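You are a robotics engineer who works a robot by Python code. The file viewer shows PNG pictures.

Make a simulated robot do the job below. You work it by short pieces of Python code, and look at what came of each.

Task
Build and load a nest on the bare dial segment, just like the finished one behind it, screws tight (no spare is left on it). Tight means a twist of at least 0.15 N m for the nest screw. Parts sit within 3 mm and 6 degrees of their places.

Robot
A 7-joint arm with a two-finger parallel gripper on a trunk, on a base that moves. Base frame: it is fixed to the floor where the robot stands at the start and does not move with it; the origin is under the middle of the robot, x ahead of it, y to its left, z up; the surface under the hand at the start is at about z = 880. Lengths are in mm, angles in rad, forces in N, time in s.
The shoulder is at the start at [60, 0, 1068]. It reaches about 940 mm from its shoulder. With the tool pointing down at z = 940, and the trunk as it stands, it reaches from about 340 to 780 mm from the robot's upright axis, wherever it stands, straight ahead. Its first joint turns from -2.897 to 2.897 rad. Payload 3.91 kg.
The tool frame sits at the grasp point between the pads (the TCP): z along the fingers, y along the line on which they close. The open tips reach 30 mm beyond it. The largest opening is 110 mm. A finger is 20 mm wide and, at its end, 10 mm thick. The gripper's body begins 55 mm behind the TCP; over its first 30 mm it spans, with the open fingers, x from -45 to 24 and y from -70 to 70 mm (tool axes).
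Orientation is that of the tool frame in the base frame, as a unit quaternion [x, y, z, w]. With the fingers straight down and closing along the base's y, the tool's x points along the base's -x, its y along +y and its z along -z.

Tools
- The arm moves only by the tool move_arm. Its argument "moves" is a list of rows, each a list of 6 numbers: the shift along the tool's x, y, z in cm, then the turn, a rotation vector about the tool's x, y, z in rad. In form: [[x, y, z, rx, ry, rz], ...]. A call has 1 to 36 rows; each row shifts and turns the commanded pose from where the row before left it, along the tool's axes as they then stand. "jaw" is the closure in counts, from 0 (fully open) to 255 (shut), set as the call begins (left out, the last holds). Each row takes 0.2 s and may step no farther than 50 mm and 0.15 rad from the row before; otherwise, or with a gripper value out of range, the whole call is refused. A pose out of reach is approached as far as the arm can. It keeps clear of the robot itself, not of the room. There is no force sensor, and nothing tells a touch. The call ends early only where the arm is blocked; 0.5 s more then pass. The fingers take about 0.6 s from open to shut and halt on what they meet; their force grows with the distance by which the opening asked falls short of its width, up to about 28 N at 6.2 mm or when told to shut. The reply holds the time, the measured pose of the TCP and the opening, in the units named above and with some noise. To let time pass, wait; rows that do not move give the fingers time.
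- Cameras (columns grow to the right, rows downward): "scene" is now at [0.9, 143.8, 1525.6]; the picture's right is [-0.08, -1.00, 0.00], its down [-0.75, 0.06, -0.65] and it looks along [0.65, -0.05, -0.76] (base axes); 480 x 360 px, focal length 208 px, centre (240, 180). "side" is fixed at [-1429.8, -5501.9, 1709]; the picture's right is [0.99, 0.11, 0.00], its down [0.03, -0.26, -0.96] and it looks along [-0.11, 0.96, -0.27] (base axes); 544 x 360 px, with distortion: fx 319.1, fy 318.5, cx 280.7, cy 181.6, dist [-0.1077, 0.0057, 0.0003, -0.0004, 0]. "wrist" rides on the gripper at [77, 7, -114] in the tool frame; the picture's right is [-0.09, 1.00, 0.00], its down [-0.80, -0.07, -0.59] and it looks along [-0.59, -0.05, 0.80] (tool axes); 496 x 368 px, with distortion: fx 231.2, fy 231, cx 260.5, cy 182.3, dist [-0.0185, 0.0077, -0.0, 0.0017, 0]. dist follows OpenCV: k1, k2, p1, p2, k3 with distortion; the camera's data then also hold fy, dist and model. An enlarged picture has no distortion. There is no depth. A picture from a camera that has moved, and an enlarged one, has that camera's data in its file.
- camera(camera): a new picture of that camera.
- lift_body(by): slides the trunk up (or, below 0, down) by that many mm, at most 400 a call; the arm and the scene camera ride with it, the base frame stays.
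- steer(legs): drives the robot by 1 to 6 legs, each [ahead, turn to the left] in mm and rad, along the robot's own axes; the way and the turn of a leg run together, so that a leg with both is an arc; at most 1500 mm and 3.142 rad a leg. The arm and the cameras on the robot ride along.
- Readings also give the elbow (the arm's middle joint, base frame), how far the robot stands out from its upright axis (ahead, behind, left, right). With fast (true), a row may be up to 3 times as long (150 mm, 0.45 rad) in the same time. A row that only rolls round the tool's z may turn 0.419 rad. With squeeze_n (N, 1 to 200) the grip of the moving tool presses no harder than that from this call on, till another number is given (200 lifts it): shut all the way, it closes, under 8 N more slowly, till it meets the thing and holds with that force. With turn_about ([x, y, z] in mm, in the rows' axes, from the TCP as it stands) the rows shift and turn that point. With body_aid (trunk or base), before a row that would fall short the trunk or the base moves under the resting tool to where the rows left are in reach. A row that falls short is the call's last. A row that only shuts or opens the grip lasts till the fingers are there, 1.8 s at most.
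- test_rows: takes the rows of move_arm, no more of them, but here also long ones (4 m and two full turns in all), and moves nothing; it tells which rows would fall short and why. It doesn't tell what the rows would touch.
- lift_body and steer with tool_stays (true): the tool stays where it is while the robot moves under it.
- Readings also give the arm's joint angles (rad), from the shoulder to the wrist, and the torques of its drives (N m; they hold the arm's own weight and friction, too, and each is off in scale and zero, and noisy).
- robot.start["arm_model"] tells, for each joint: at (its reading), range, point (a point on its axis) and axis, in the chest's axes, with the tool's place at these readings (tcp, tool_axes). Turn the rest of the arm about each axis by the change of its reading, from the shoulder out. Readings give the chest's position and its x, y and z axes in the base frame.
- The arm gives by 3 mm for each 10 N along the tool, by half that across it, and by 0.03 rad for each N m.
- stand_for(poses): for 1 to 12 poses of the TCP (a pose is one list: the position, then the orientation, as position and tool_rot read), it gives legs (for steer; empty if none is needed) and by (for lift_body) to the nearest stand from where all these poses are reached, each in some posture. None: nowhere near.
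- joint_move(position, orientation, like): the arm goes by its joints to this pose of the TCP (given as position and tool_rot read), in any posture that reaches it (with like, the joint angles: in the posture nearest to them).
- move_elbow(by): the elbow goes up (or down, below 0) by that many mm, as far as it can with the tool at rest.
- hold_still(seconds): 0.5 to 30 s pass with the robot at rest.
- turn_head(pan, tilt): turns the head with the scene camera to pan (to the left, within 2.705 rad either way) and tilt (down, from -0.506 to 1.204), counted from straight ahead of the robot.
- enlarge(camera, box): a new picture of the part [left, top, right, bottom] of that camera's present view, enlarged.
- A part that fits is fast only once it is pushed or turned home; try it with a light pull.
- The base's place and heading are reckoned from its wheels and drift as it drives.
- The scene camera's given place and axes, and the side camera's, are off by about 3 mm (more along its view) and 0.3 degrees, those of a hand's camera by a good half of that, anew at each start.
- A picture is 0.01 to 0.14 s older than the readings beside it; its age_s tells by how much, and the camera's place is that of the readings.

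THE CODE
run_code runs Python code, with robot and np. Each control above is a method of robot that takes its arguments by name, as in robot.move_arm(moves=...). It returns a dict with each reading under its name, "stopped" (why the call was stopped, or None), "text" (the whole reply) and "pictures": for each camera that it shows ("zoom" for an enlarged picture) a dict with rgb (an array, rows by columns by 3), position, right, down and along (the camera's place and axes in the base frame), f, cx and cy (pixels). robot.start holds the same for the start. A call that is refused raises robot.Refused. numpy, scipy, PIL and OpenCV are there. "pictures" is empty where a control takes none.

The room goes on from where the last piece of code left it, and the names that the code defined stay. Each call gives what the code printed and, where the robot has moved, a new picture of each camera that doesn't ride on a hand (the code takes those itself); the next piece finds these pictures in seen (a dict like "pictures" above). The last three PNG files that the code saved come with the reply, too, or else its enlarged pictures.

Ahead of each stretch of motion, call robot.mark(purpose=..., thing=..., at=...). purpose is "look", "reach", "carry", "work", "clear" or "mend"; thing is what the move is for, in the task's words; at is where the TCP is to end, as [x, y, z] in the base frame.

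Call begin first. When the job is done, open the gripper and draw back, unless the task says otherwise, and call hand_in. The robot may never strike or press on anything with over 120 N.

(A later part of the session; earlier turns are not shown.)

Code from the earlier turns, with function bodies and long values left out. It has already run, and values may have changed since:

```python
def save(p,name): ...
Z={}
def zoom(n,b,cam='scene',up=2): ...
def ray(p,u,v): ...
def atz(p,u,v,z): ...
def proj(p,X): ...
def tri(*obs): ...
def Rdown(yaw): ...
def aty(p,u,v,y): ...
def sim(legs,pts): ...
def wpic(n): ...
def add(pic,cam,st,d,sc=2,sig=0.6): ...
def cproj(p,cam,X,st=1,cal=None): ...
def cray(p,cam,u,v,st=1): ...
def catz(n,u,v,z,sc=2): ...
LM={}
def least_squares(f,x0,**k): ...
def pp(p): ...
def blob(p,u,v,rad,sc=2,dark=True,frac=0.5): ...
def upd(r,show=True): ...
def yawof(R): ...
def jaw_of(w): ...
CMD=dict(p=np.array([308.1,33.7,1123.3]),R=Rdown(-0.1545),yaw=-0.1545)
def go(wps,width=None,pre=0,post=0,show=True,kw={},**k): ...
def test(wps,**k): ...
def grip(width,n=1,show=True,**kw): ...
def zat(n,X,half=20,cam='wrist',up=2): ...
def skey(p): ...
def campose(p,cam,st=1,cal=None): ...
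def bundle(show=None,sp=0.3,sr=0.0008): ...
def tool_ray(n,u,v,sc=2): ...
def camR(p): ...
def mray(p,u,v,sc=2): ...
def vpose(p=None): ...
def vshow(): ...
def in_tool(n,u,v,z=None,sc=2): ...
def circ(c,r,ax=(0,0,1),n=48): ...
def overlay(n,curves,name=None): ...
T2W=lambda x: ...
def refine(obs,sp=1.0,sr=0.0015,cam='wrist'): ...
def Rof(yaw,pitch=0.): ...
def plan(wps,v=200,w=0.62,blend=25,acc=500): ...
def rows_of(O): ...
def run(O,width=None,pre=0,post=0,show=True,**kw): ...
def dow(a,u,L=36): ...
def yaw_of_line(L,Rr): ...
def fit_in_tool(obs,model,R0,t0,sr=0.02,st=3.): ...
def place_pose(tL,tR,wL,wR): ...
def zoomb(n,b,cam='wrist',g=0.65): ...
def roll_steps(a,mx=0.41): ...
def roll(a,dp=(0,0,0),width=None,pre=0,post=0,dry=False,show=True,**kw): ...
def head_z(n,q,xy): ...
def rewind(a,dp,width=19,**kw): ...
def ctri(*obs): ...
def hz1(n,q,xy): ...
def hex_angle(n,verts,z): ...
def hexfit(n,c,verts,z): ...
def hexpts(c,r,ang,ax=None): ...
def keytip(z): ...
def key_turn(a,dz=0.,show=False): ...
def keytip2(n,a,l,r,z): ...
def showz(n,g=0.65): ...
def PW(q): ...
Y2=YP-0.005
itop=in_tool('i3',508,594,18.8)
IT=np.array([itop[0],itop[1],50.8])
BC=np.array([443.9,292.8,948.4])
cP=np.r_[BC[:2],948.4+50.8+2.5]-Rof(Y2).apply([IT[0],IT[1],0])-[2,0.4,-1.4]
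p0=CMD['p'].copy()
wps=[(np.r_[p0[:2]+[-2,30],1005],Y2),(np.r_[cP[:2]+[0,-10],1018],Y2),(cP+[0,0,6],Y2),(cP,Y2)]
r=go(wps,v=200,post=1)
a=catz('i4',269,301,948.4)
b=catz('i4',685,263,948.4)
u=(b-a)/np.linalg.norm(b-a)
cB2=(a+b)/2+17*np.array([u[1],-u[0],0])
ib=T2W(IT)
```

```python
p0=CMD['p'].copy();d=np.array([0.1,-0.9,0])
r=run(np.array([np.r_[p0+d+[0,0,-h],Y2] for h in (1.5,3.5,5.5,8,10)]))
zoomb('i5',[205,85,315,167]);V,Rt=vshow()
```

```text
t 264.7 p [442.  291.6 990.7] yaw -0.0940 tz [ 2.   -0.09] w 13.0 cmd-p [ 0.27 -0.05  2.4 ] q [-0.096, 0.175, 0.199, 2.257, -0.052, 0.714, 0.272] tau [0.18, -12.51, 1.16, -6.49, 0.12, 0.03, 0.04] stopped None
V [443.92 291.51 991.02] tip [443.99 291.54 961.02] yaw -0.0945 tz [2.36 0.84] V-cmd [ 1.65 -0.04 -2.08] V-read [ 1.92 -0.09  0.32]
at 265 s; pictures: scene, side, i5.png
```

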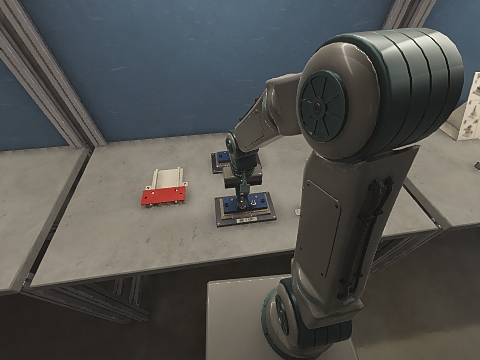

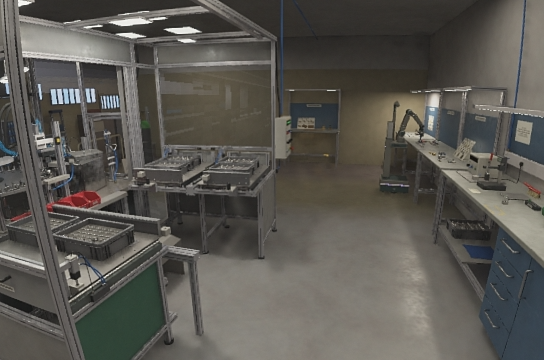

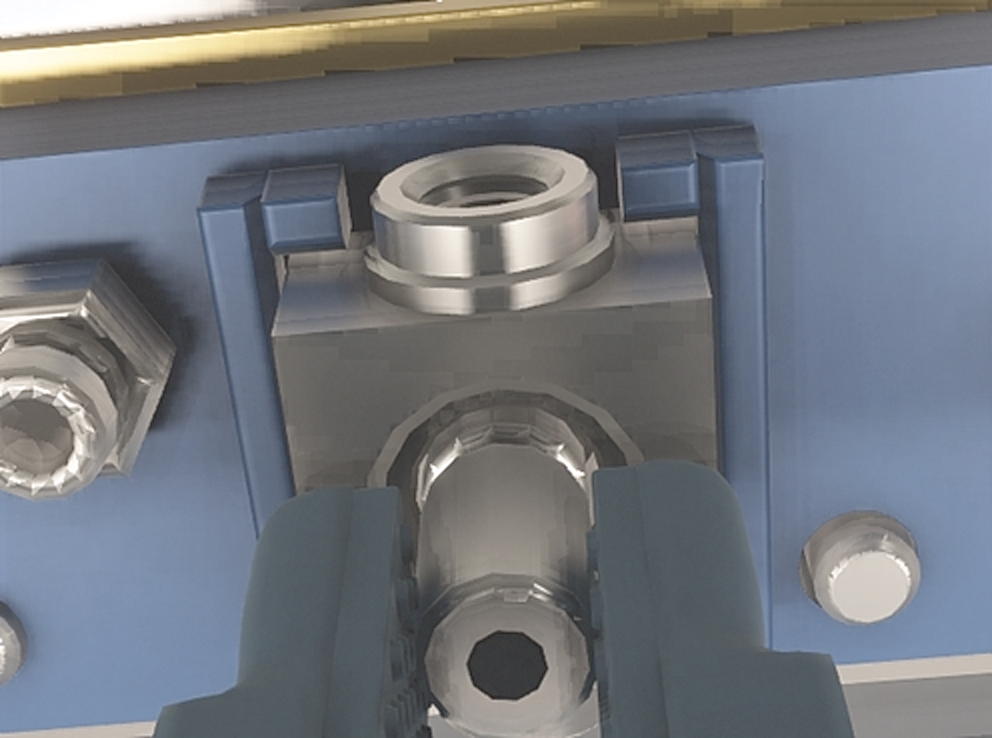

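```python
p0=CMD['p'].copy()
r=run(np.array([np.r_[p0+[0,0.3,-h],Y2] for h in (2.5,5,7.5,9.5,11.5)]),post=1)
zoomb('i6',[205,85,315,167]);V,Rt=vshow()
zoomb('i6s',[216.5,186,276.5,231],'scene')
```

```text
t 265.9 p [441.4 291.4 981.9] yaw -0.0940 tz [4.09 1.81] w 13.0 cmd-p [ 0.87  0.45 -0.3 ] q [-0.096, 0.192, 0.197, 2.267, -0.058, 0.684, 0.274] tau [-0.09, -8.59, 0.81, -4.7, 0.11, -0.23, -0.02] stopped None
V [445.85 291.34 982.05] tip [445.98 291.43 952.05] yaw -0.0949 tz [4.43 3.08] V-cmd [ 3.58 -0.51  0.45] V-read [ 4.45 -0.06  0.15]
at 266 s; pictures: scene, side, i6.png, i6s.png
```

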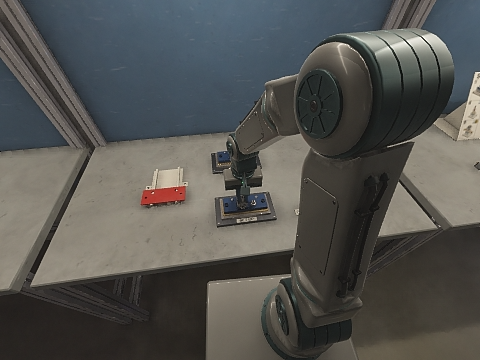

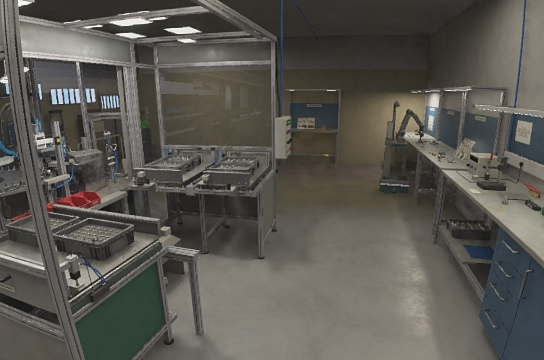

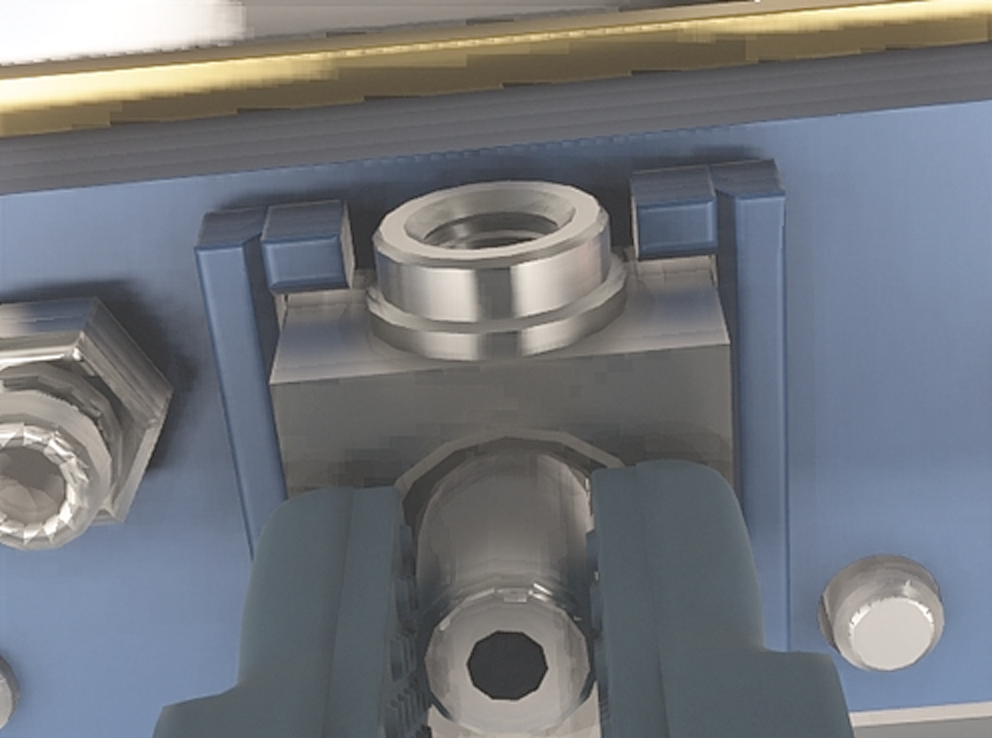

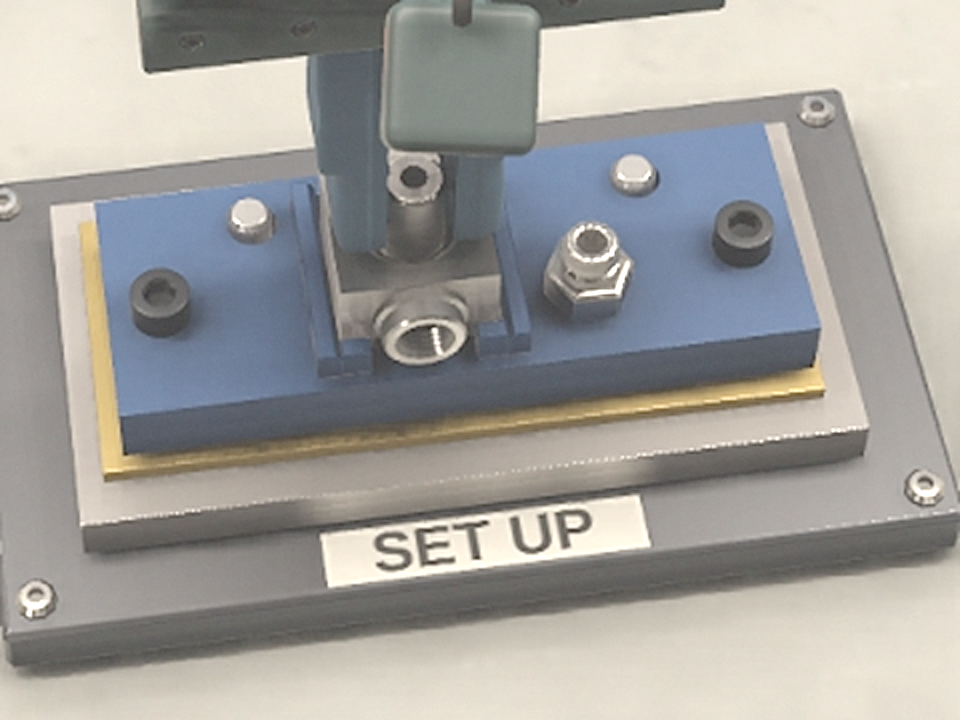

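```python
p0=CMD['p'].copy()
robot.mark(purpose='clear',thing='insert and the built nest',at=[400.,60.,1090.])
r=run(np.array([np.r_[p0+[0,0,2.2],Y2]]),show=False)
r=grip(26,2,show=False)
r=go([(p0+[0,0,28],Y2)],v=80)
zoomb('e0',[205,85,315,167]);zoomb('e0l',[140,85,240,159],g=0.5);zoomb('e0r',[275,70,375,144],g=0.5)
```

```text
t 268.2 p [ 443.3  292.4 1008.8] yaw -0.0940 tz [ 2.   -0.09] w 25.8 cmd-p [-1.03 -0.55  0.8 ] q [-0.091, 0.141, 0.201, 2.239, -0.04, 0.761, 0.258] tau [0.18, -11.43, 0.84, -6.95, 0.06, -0.03, 0.0] stopped None
at 268 s; pictures: scene, side, e0.png, e0l.png, e0r.png
```

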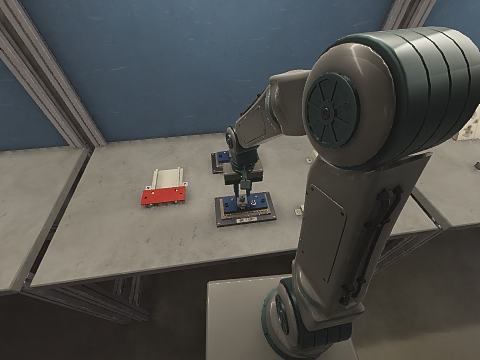

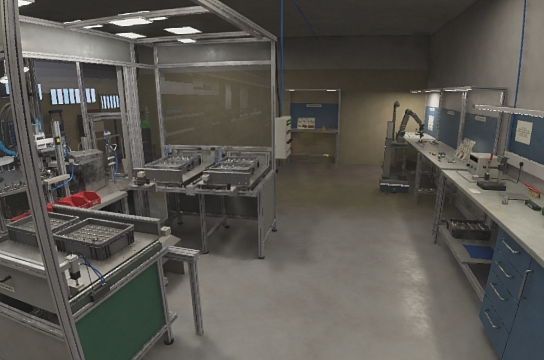

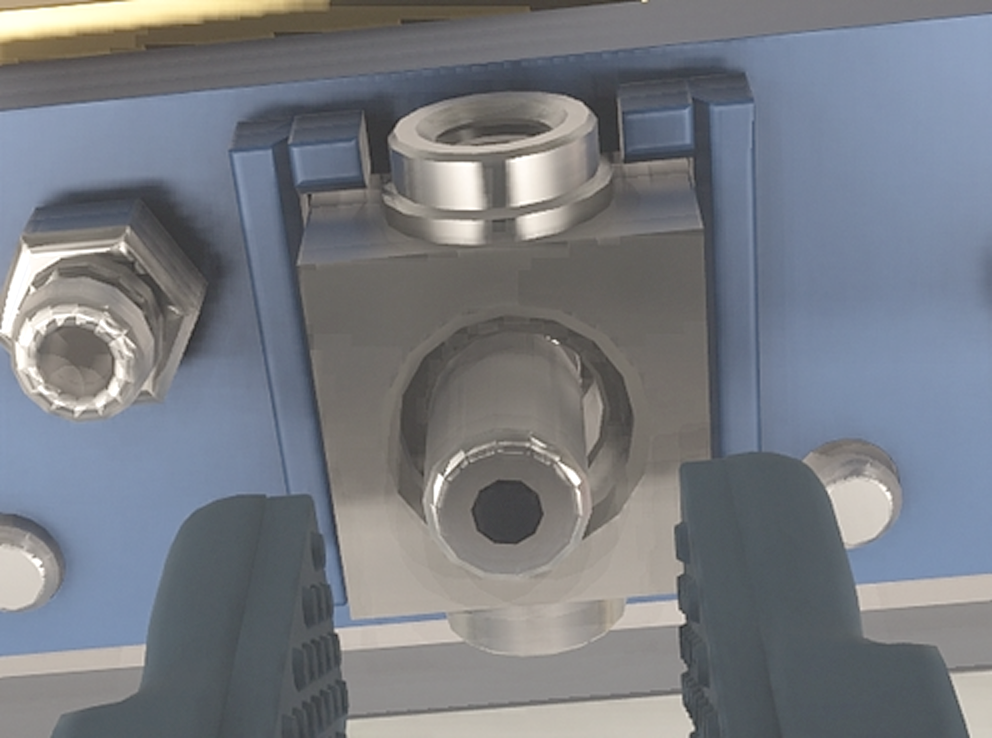

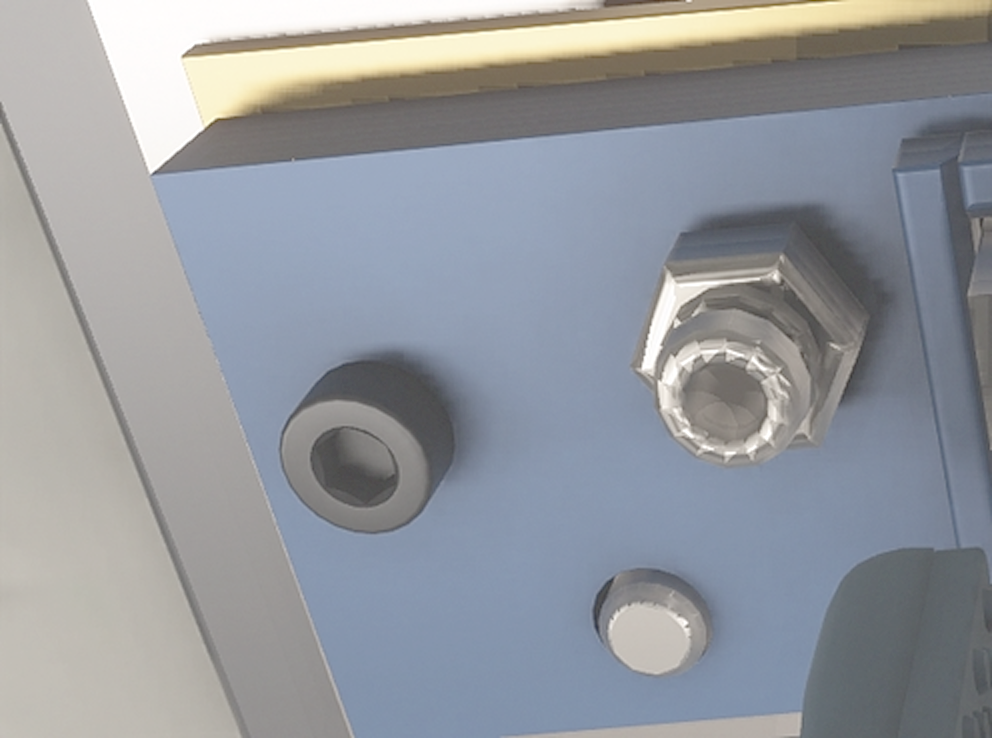

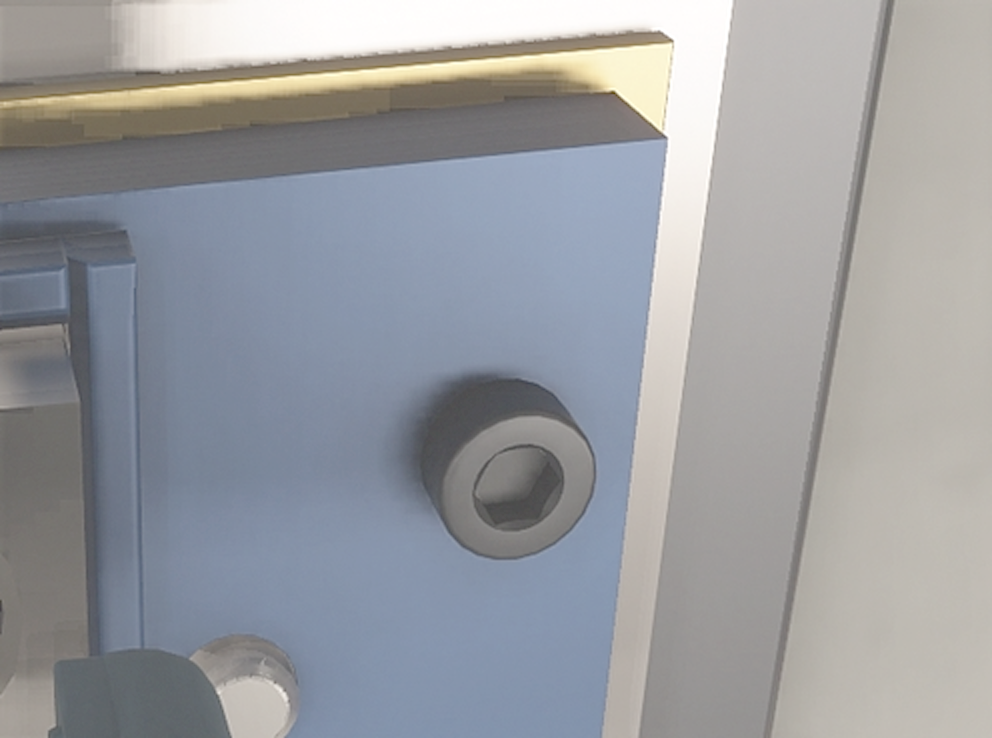

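```python
p0=CMD['p'].copy()
wps=[(p0+[-3,-15,35],Y2),(np.array([410.,70.,1090.]),Y2)]
r=go(wps,width=70)
zoomb('e1',[216.5,186,276.5,231],'scene');zoomb('e2',[205,138,265,183],'scene');zoomb('e3',[125,110,365,290],'scene')
```

```text
t 270.5 p [ 410.8   70.7 1088. ] yaw -0.0940 tz [ 2.   -0.09] w 69.2 cmd-p [-0.8 -0.7  2. ] q [0.248, 0.038, -0.099, 2.087, 0.005, 1.016, -0.41] tau [-0.32, -11.38, 0.95, -7.6, -0.04, -0.09, 0.03] stopped None
at 270 s; pictures: scene, side, e1.png, e2.png, e3.png
```

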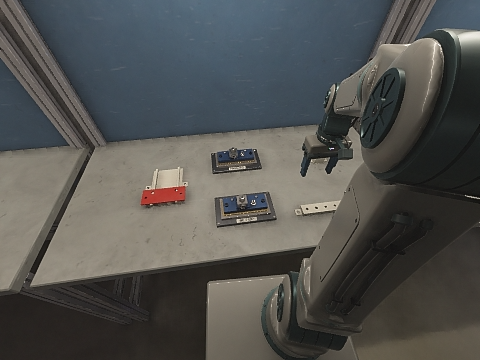

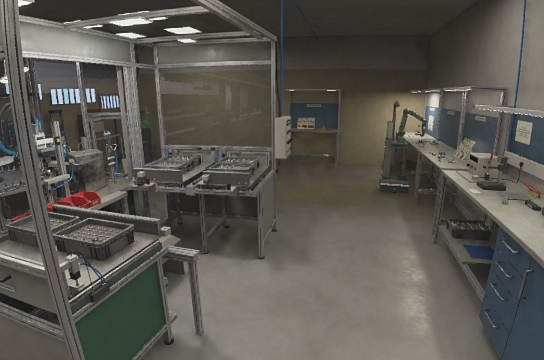

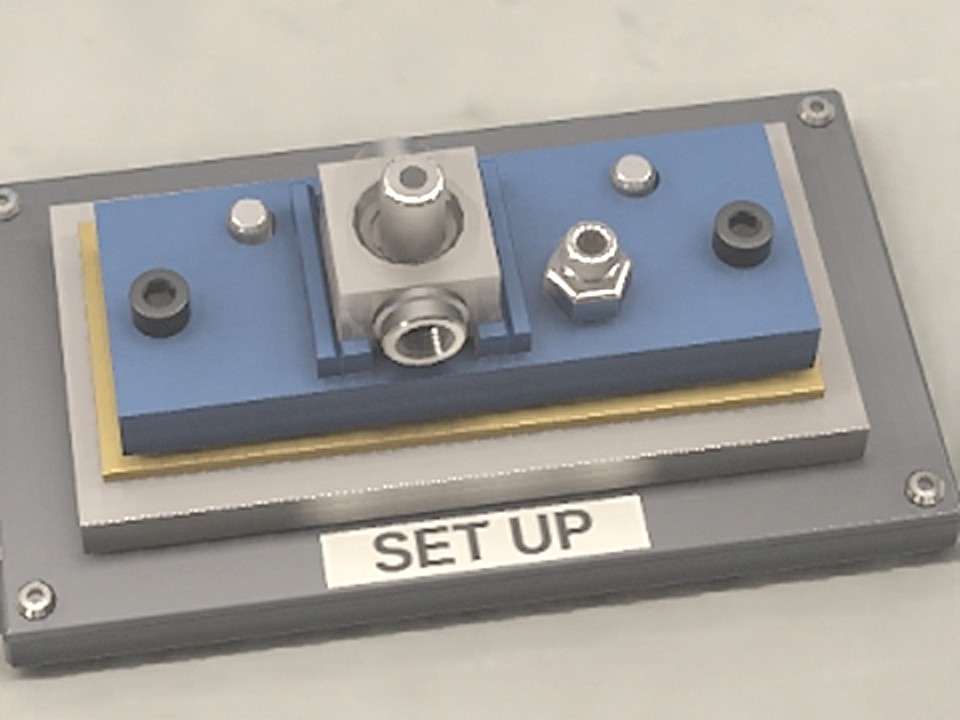

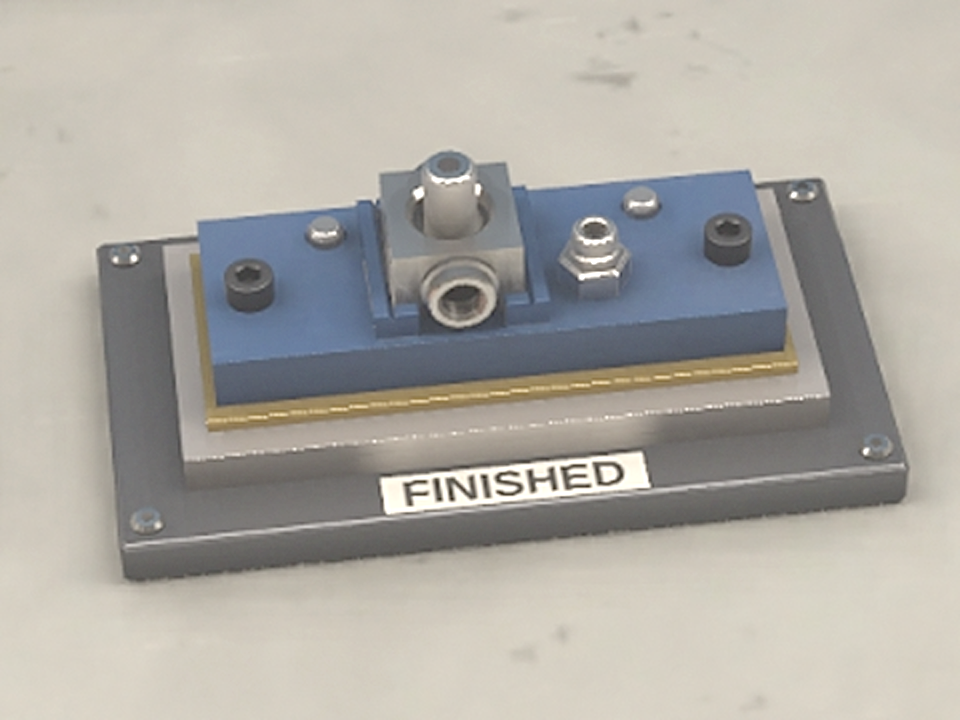

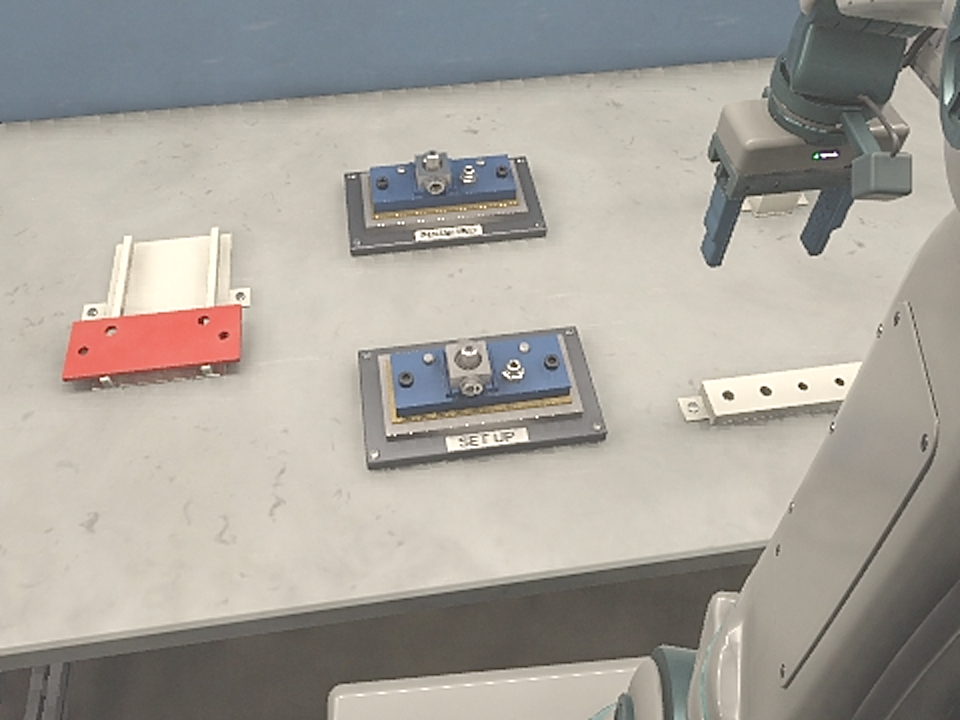

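```python
def inplate(n,cor,feat):
    C={k:catz(n,*q,925.9) for k,q in cor.items()}
    o=np.mean(list(C.values()),0);ey=C['FL']-C['FR']+C['BL']-C['BR'];ey/=np.linalg.norm(ey);ex=np.array([ey[1],-ey[0],0])
    return {k:np.array([(catz(n,*q,z)-o)@ex,(catz(n,*q,z)-o)@ey]) for k,(q,z) in feat.items()}
zs=dict(ins=963.5,fit=944.3,bFL=948.2,bFR=948.2,bBL=948.2,bBR=948.2,sL=933.7,sR=933.7,dL=930,dR=930,shFL=909.7,shFR=909.7,gFL=905.7,gFR=905.7)
mine=dict(ins=(413,177),fit=(592,241),bFL=(338,294),bFR=(500,279),bBL=(319,166),bBR=(474,147),sL=(159,294),sR=(743,224),dL=(248,214),dR=(632,167),shFL=(103,470),shFR=(824,387),gFL=(80,525),gFR=(867,429))
mod=dict(ins=(448,164),fit=(593,230),bFL=(393,257),bFR=(524,245),bBL=(380,173),bBR=(505,163),sL=(248,273),sR=(728,229),dL=(324,226),dR=(640,196),shFL=(206,419),shFR=(798,360),gFL=(184,462),gFR=(831,396))
A=inplate('e1',dict(FL=(118,418),FR=(820,328),BL=(94,203),BR=(764,126)),{k:(q,zs[k]) for k,q in mine.items()})
B=inplate('e2',dict(FL=(214,364),FR=(786,309),BL=(197,222),BR=(750,171)),{k:(q,zs[k]) for k,q in mod.items()})
for k in A: print(k,A[k].round(1),B[k].round(1),(A[k]-B[k]).round(1))
wpic('e4w')
```

```text
ins [-2.1  9.3] [-1.5 10.2] [-0.6 -0.9]
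fit [-10.5 -28.2] [-10.5 -26.5] [ 0.  -1.7]
bFL [-18.7  27.6] [-18.   26.8] [-0.7  0.8]
bFR [-19.9  -6.5] [-18.1  -7.2] [-1.7  0.7]
bBL [14.7 27.1] [15.1 26.7] [-0.5  0.4]
bBR [14.9 -6.8] [14.6 -6.5] [ 0.3 -0.3]
sL [-3.4 64.3] [-2.9 64.1] [-0.5  0.2]
sR [ -3.6 -63.5] [ -3.3 -64. ] [-0.3  0.5]
dL [17.3 42.7] [16.9 42.4] [0.4 0.3]
dR [ 17.6 -43.3] [ 17.2 -43.6] [0.4 0.2]
shFL [-30.3  80.3] [-31.3  79.1] [1.  1.2]
shFR [-32.3 -77.3] [-30.9 -79.1] [-1.4  1.8]
gFL [-40.6  86.4] [-42.3  85.9] [1.7 0.5]
gFR [-41.7 -85.1] [-41.6 -86.3] [-0.1  1.2]
at 270 s; pictures: e4w.png
```

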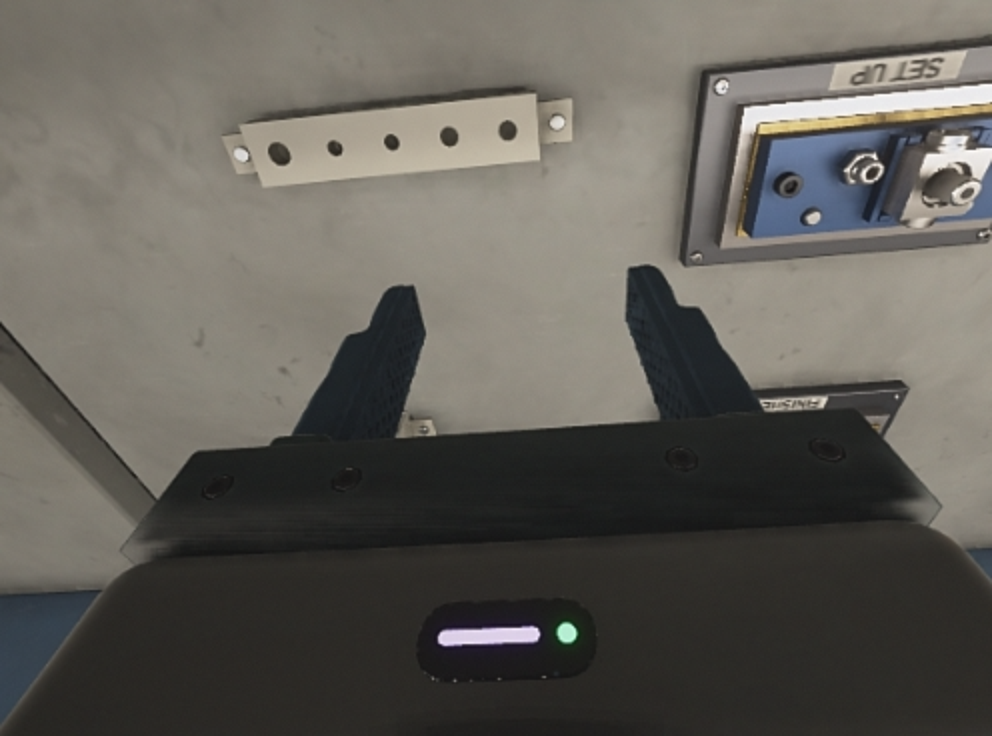

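Request:
hand_in()

```text
Handed in.
```

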